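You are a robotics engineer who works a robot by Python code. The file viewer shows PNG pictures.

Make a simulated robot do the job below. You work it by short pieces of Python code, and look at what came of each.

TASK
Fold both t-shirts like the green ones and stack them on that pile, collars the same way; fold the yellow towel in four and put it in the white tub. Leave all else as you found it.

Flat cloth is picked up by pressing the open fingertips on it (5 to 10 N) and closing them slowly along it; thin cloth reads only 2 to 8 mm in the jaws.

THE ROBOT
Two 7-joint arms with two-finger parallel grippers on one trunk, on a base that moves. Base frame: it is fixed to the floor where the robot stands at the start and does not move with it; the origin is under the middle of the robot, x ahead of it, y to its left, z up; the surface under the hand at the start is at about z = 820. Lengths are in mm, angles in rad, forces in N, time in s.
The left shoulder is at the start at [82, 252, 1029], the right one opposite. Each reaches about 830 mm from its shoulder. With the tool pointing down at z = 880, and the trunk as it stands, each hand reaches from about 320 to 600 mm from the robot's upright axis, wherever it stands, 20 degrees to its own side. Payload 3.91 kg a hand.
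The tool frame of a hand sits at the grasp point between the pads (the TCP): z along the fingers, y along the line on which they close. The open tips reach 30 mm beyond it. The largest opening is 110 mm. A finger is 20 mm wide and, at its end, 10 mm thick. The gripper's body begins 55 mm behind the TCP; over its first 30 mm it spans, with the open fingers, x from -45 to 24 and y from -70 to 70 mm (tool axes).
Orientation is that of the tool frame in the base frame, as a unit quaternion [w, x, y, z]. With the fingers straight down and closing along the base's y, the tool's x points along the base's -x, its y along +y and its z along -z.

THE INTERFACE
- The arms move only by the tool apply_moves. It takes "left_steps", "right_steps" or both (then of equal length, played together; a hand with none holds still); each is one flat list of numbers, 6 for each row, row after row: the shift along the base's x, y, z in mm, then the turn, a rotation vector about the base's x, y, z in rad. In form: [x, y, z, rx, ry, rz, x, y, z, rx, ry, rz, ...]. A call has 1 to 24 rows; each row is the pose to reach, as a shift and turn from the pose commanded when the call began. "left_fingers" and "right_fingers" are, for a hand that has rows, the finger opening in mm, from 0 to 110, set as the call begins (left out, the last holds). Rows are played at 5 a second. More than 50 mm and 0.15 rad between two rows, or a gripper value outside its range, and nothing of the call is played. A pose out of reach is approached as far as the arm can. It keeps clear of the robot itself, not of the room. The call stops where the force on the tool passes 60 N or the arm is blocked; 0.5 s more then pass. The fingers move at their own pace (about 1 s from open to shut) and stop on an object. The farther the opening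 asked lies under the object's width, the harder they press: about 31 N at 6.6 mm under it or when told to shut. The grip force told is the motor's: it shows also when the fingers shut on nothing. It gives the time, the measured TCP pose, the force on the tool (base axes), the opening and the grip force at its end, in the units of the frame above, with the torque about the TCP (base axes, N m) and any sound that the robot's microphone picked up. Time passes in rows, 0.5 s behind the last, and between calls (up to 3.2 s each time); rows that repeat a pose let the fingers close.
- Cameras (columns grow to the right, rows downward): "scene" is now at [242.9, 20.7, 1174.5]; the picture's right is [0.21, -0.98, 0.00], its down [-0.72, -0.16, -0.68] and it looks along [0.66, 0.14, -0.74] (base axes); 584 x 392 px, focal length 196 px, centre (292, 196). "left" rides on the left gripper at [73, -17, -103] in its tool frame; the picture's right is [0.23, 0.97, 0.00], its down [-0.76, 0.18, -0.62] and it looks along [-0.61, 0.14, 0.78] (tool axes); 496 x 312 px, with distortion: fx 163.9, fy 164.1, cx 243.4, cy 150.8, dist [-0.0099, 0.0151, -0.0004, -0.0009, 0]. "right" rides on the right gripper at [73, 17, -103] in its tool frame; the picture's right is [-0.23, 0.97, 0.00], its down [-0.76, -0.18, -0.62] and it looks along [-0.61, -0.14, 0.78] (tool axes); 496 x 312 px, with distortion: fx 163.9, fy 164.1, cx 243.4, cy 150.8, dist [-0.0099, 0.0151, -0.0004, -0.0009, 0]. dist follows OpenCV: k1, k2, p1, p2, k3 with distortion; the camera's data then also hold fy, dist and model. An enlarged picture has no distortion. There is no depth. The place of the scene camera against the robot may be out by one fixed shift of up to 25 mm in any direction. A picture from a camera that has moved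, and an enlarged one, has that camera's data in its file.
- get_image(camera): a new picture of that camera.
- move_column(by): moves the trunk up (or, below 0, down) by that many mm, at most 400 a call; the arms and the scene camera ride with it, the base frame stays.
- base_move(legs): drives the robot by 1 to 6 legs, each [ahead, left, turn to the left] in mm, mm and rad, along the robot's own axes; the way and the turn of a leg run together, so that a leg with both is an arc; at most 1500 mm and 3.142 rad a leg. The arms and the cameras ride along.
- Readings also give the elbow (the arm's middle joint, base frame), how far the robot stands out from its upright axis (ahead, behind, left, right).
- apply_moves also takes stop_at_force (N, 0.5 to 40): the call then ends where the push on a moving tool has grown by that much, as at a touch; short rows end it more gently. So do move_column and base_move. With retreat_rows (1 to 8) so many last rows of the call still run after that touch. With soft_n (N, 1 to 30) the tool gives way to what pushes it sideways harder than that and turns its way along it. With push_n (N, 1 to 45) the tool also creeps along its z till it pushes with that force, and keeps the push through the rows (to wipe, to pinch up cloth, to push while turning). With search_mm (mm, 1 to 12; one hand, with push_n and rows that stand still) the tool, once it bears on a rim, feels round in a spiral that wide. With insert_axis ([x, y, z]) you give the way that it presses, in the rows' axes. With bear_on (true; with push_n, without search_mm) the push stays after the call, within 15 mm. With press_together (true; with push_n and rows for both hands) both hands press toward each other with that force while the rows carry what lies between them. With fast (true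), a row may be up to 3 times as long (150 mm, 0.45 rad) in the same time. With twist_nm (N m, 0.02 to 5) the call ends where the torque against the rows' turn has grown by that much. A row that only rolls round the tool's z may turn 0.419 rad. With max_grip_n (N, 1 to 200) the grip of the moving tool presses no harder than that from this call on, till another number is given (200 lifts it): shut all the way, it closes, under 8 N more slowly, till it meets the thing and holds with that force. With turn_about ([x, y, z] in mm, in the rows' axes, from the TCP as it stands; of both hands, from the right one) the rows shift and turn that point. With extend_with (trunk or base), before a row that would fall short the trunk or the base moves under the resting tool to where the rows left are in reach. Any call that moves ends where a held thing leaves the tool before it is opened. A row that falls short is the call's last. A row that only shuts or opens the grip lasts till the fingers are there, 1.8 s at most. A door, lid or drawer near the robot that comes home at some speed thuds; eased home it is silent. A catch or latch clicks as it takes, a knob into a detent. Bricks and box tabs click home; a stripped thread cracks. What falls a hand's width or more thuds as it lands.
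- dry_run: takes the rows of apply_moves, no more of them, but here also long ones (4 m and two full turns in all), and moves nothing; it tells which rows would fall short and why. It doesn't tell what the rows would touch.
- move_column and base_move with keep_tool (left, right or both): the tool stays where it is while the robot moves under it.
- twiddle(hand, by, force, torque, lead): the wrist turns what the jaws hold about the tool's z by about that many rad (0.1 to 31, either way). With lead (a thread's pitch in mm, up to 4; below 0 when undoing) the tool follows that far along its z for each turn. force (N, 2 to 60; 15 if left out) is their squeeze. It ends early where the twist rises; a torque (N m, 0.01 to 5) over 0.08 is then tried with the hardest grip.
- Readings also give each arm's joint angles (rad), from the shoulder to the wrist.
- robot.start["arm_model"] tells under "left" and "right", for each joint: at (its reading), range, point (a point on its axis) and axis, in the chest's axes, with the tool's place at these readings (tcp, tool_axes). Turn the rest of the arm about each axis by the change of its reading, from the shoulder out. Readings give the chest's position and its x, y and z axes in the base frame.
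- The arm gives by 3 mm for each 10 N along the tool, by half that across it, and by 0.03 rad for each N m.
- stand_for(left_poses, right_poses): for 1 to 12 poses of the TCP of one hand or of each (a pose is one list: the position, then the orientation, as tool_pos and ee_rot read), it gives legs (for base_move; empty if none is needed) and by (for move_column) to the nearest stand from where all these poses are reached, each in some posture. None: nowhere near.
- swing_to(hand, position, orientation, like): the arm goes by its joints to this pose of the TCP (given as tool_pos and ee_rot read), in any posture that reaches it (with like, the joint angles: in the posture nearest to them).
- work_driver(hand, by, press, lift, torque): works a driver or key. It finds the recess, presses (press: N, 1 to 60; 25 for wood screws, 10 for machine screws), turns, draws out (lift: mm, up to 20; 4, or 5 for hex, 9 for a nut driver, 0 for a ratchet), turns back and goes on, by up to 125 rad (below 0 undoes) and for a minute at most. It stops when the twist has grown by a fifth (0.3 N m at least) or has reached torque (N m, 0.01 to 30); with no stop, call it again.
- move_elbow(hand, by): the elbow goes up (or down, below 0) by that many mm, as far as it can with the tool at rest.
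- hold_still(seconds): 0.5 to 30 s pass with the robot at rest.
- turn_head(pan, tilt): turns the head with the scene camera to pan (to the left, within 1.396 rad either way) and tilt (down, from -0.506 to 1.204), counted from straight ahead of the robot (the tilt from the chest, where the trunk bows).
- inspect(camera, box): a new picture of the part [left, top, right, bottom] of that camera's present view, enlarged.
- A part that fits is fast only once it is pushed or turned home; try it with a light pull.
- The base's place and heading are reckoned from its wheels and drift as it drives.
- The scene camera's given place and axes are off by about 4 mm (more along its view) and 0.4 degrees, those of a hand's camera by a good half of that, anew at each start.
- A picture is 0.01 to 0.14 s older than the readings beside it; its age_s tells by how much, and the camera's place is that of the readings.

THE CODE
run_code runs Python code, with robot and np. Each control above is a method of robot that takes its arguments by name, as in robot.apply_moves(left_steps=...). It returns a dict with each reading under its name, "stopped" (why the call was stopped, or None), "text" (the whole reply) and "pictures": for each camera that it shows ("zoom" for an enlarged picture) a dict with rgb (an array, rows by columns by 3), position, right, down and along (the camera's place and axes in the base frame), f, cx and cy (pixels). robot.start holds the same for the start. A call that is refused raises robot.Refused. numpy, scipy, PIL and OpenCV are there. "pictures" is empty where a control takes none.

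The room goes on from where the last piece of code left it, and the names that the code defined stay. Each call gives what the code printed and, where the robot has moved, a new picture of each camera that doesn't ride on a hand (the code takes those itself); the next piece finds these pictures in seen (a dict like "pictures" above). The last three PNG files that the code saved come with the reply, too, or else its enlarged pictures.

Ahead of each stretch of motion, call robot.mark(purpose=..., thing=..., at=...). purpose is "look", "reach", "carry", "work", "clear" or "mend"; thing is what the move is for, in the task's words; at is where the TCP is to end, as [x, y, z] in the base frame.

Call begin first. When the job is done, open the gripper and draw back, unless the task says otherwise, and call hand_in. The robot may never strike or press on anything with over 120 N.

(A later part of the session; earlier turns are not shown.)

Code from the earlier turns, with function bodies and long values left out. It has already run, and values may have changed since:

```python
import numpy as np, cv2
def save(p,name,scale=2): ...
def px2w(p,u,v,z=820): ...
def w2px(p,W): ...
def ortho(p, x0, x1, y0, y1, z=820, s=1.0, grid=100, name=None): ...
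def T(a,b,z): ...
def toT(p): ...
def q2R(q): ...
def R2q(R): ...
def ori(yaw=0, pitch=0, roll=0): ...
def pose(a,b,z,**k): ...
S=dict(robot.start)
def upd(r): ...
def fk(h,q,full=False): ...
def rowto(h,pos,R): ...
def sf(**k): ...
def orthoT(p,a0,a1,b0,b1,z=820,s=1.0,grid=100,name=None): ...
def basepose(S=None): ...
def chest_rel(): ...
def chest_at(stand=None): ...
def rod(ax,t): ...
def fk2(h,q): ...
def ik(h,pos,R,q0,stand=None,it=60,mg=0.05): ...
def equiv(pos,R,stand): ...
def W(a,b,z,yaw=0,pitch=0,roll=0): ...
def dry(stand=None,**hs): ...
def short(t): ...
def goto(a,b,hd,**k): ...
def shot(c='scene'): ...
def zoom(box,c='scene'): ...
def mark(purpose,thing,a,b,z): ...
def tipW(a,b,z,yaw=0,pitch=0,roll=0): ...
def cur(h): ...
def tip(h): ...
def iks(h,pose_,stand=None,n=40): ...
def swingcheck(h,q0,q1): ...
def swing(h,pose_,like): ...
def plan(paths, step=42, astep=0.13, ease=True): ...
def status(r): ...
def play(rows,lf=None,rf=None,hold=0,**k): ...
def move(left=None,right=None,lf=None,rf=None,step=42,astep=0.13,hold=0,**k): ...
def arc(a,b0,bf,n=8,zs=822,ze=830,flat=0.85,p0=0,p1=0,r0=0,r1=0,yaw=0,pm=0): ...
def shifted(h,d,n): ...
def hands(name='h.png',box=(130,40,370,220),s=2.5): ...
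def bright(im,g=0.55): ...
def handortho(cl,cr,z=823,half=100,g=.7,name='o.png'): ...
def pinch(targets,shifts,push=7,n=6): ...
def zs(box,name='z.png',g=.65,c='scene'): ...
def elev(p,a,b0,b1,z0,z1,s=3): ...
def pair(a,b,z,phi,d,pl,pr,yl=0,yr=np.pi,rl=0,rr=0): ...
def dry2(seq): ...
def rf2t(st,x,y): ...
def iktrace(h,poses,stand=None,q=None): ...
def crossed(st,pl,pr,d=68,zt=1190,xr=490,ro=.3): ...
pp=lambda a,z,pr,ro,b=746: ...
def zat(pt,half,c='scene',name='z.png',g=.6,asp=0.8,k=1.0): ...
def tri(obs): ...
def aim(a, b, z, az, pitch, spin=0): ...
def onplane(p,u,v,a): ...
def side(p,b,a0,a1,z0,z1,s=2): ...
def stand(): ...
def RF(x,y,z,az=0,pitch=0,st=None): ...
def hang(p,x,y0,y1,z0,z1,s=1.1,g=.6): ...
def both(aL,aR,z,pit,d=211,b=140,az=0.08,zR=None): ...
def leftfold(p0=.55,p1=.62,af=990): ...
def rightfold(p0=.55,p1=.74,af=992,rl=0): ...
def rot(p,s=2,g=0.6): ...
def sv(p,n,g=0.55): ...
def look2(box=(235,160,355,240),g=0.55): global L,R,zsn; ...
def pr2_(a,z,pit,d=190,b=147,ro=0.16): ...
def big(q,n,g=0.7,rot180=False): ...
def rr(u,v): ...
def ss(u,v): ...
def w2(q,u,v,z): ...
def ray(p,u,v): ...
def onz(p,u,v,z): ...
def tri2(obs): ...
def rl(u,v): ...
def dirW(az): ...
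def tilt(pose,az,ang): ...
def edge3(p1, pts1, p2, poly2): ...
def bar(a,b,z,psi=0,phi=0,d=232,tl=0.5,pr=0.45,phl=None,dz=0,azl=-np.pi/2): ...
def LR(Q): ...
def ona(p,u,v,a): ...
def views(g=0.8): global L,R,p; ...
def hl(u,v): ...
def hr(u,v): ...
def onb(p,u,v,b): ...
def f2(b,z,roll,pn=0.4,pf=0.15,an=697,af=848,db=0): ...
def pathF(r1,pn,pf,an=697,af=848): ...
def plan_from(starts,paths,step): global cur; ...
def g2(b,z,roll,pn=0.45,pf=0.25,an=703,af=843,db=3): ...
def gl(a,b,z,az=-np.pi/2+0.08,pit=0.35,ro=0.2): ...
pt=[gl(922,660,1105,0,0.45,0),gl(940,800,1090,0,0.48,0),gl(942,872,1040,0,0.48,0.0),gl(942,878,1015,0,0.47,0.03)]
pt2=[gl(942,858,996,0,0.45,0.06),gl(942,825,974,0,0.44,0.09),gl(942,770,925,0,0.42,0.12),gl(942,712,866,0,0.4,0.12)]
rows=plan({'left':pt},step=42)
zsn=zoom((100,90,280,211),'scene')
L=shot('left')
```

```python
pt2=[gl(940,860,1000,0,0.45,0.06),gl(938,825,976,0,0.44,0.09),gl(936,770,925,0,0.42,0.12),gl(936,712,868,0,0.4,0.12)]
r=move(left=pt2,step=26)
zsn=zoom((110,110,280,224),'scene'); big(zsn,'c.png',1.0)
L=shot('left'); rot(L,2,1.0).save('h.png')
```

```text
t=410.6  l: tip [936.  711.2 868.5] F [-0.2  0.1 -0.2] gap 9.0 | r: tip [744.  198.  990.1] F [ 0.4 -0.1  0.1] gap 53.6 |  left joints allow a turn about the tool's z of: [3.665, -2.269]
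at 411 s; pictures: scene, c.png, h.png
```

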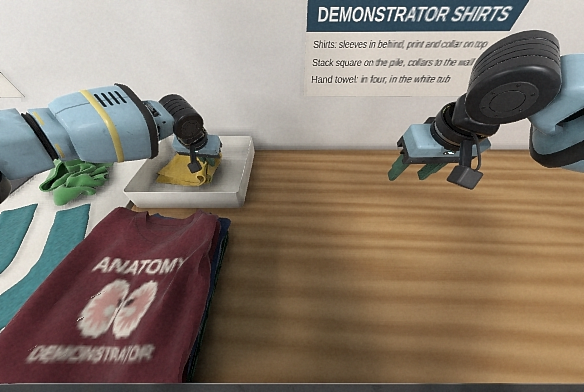

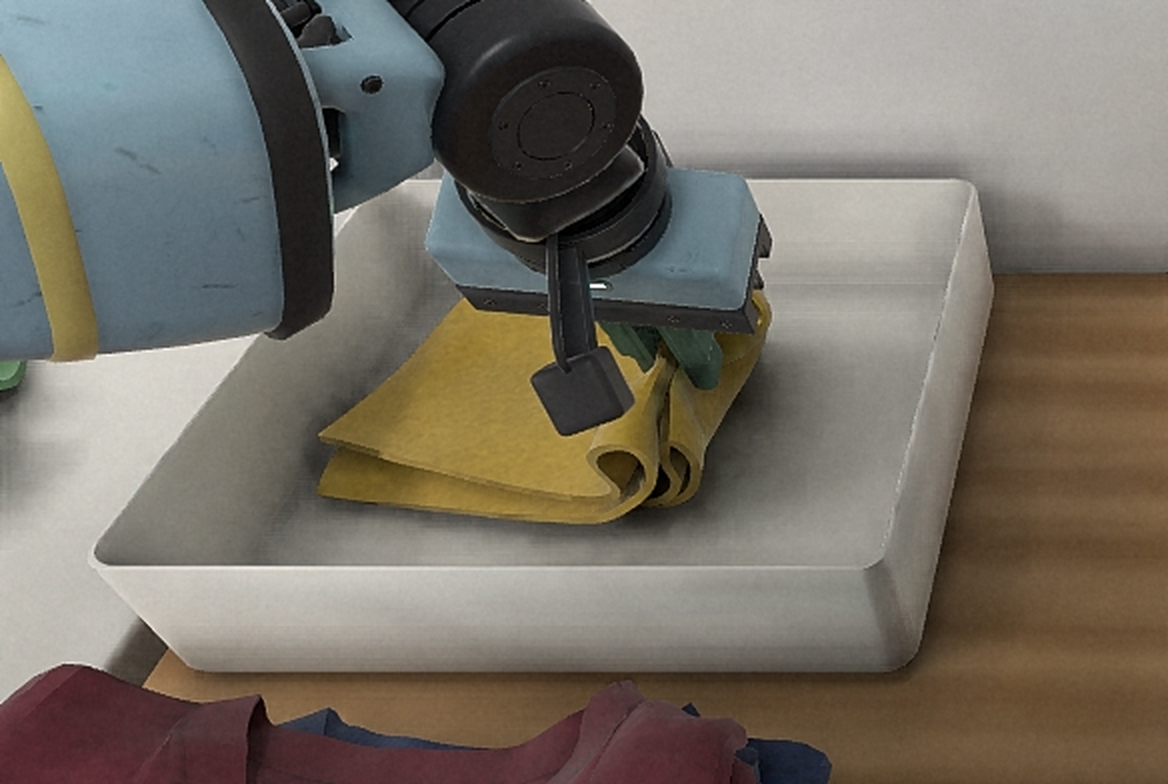

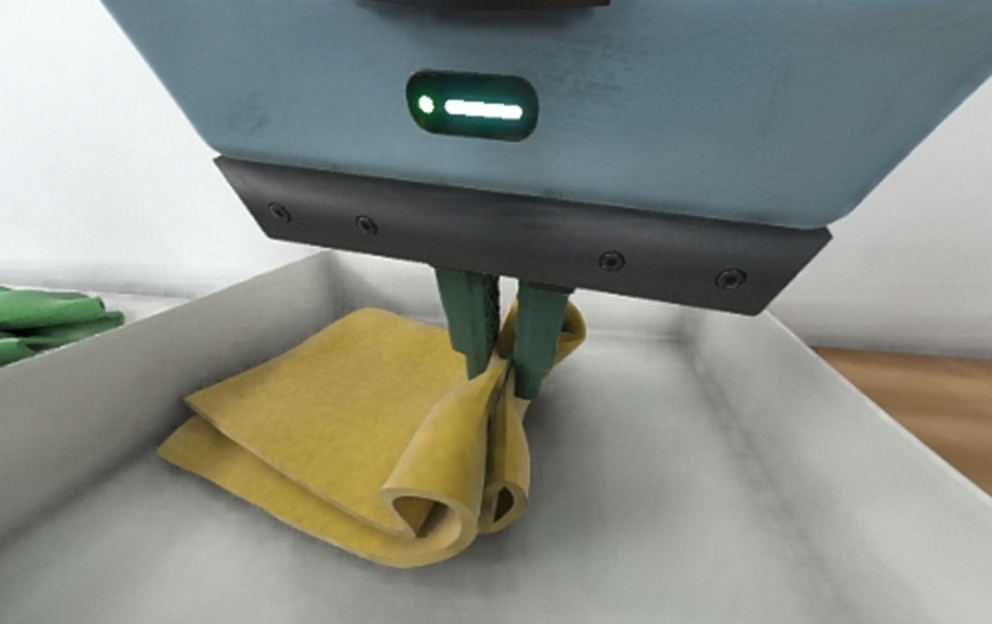

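```python
r=move(left=[gl(936,694,851,0,0.39,0.1),gl(936,686,843,0,0.38,0.08)],step=14)
mark('clear','yellow towel',900,640,960)
rows=plan({'left':[gl(936,668,846,0,0.38,0.02)]},step=6)
r=play(rows,lf=50)
zsn=zoom((110,110,280,224),'scene'); big(zsn,'c.png',1.0)
L=shot('left'); rot(L,2,1.0).save('h.png')
```

```text
t=411.8  l: tip [935.6 686.4 843.3] F [-0.1  0.8  1.8] gap 9.0 | r: tip [744.1 197.9 990.1] F [ 0.6 -0.2  0.1] gap 53.6 |  left joints allow a turn about the tool's z of: [3.665, -2.269]
t=413.0  l: tip [936.  667.9 845.8] F [-0.1  0.3  0.2] gap 49.8 | r: tip [744.1 197.8 990.2] F [ 0.5 -0.1  0.2] gap 53.6 |  left joints allow a turn about the tool's z of: [3.665, -2.269]
at 413 s; pictures: scene, c.png, h.png
```

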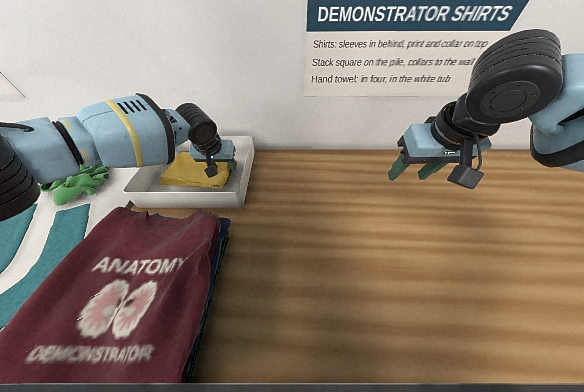

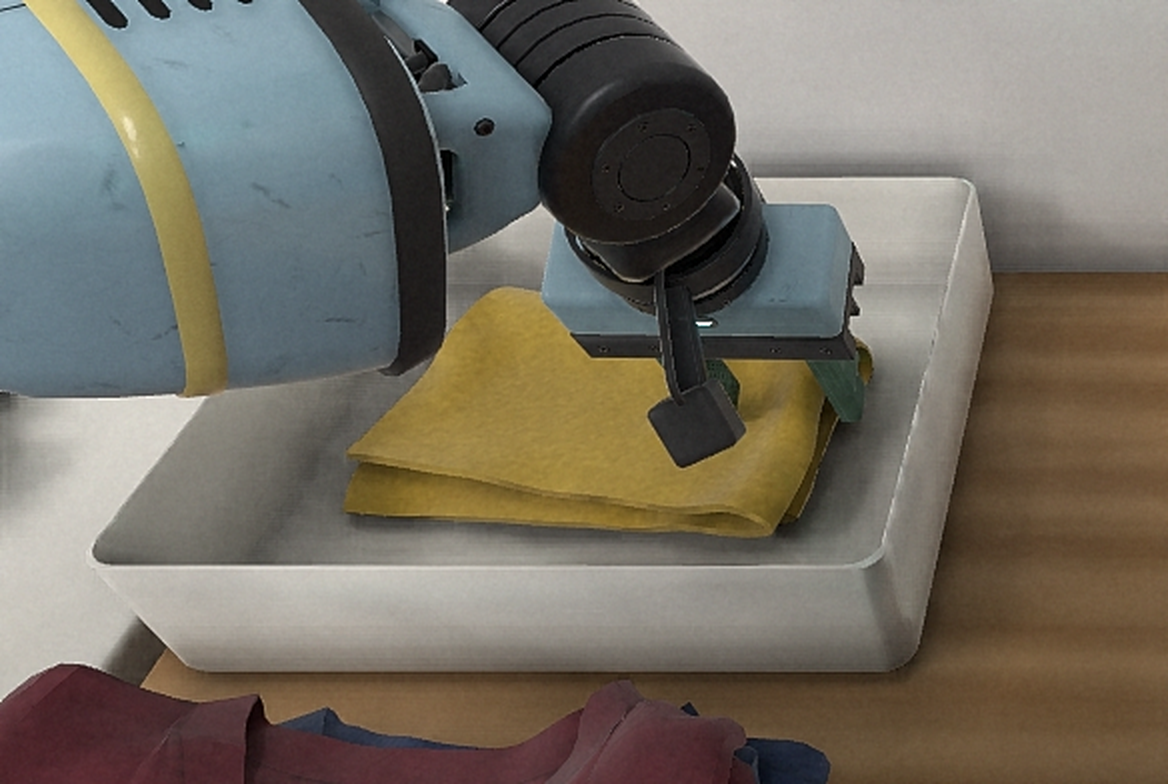

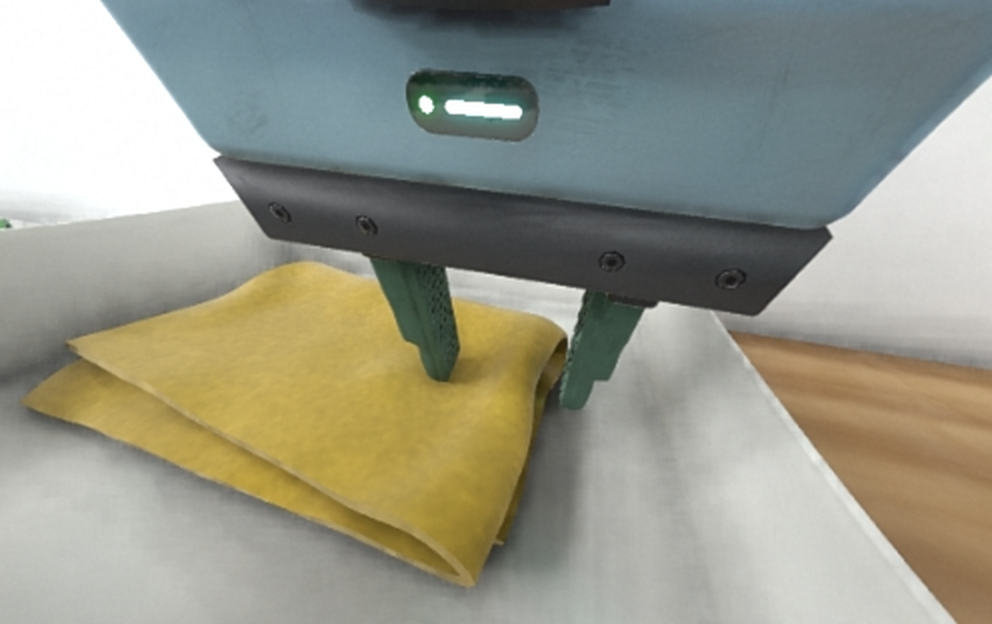

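```python
mark('clear','yellow towel',800,690,1100)
pl=[gl(930,668,880,0,0.38,0),gl(905,670,960,0,0.38,0),gl(800,690,1100,0,0.45,0)]
print(short(dry(None,left=pl)))
r=move(left=pl,lf=60,step=42)
zsn=zoom((110,110,280,224),'scene'); big(zsn,'c.png',1.0)
zl=zoom((120,0,380,164),'left'); big(zl,'a.png',1.0,True)
z2=zoom((0,180,290,375),'scene'); big(z2,'b.png',0.65)
```

```text
ok
t=415.0  l: tip [ 799.6  689.7 1100. ] F [-0.   0.4  0.3] gap 59.8 | r: tip [744.3 197.7 989.9] F [0.3 0.  0.1] gap 53.6 |  left joints allow a turn about the tool's z of: [3.84, -1.92]
at 415 s; pictures: scene, c.png, a.png, b.png
```

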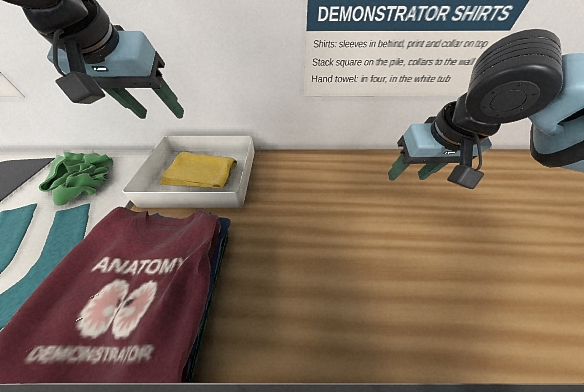

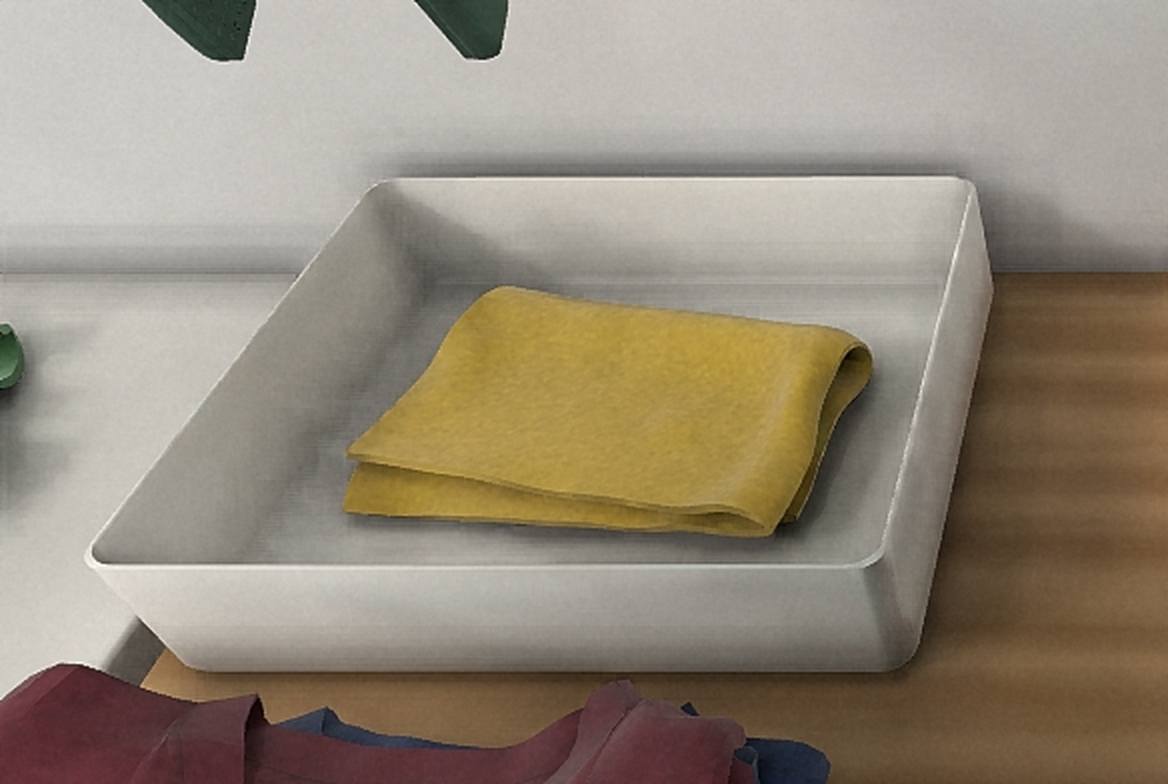

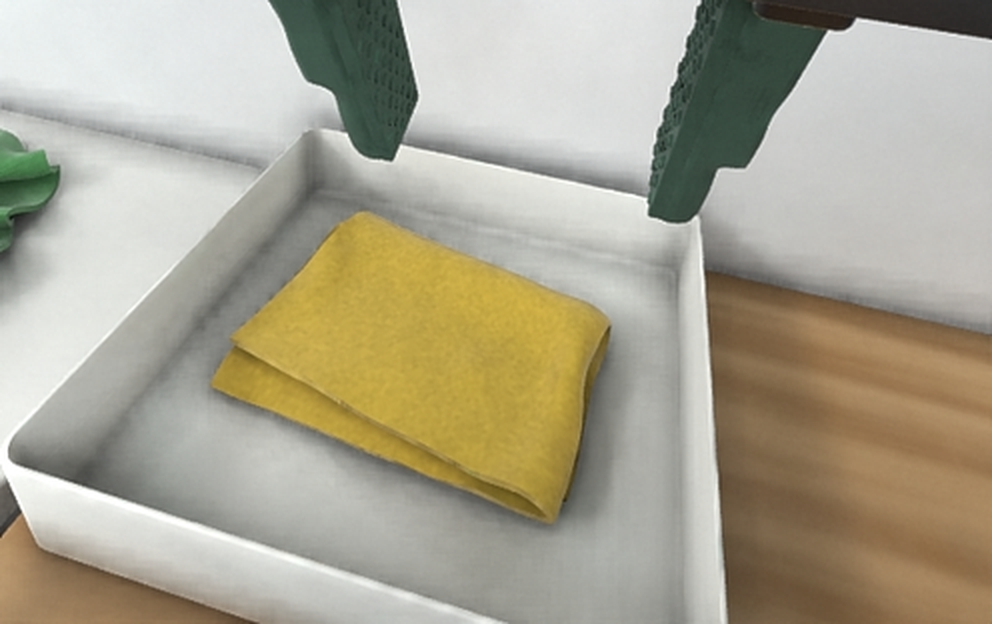

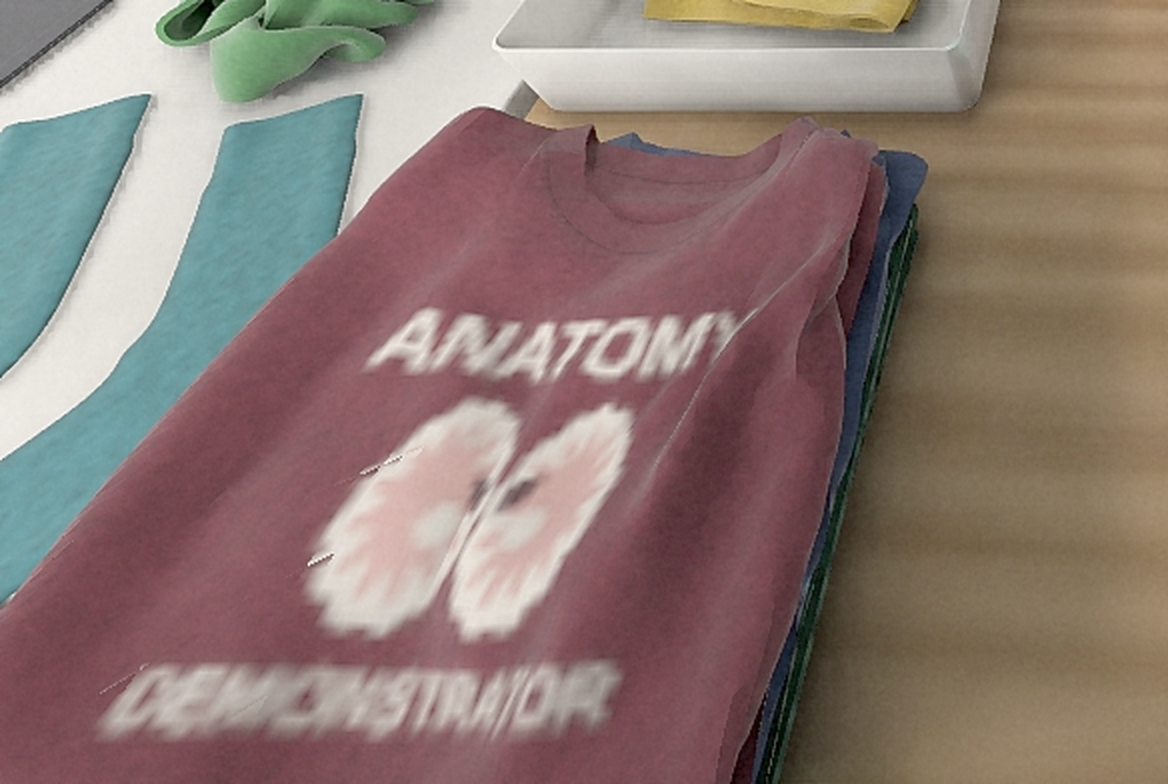

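```python
for n,s,l in (('top corner',(347,453),(231,341)),('2nd corner',(343,511),(211,387)),('near right',(770,534),(555,522)),('far right',(862,340),(608,320)),('far left',(500,287),(358,211))):
    print(n,tri2([ss(*s),rl(*l)]))
for n,u,v,z in (('rim NL',85,560,884),('rim NR',883,565,884)): print(n,np.round(onz(*ss(u,v),z)))
print(S['left_finger_gap'],S['right_finger_gap'],tip('left'),tip('right'))
```

```text
top corner (array([905.3, 866.5, 841.1]), [1.5, 1.5])
2nd corner (array([886.7, 869.8, 821.6]), [1.2, 1.2])
near right (array([860.1, 658. , 834.6]), [1.0, 1.0])
far right (array([992.2, 641.2, 837.9]), [0.8, 0.8])
far left (array([1046.1,  849.3,  831.7]), [1.6, 1.6])
rim NL [799. 900. 884.]
rim NR [795. 586. 884.]
59.8 53.6 [ 799.61654635  689.74270037 1099.9864907 ] [744.27733859 197.73241806 989.87369779]
at 415 s; pictures: none, as the robot has not moved
```

Request:
hand_in()

```text
Handed in.
```

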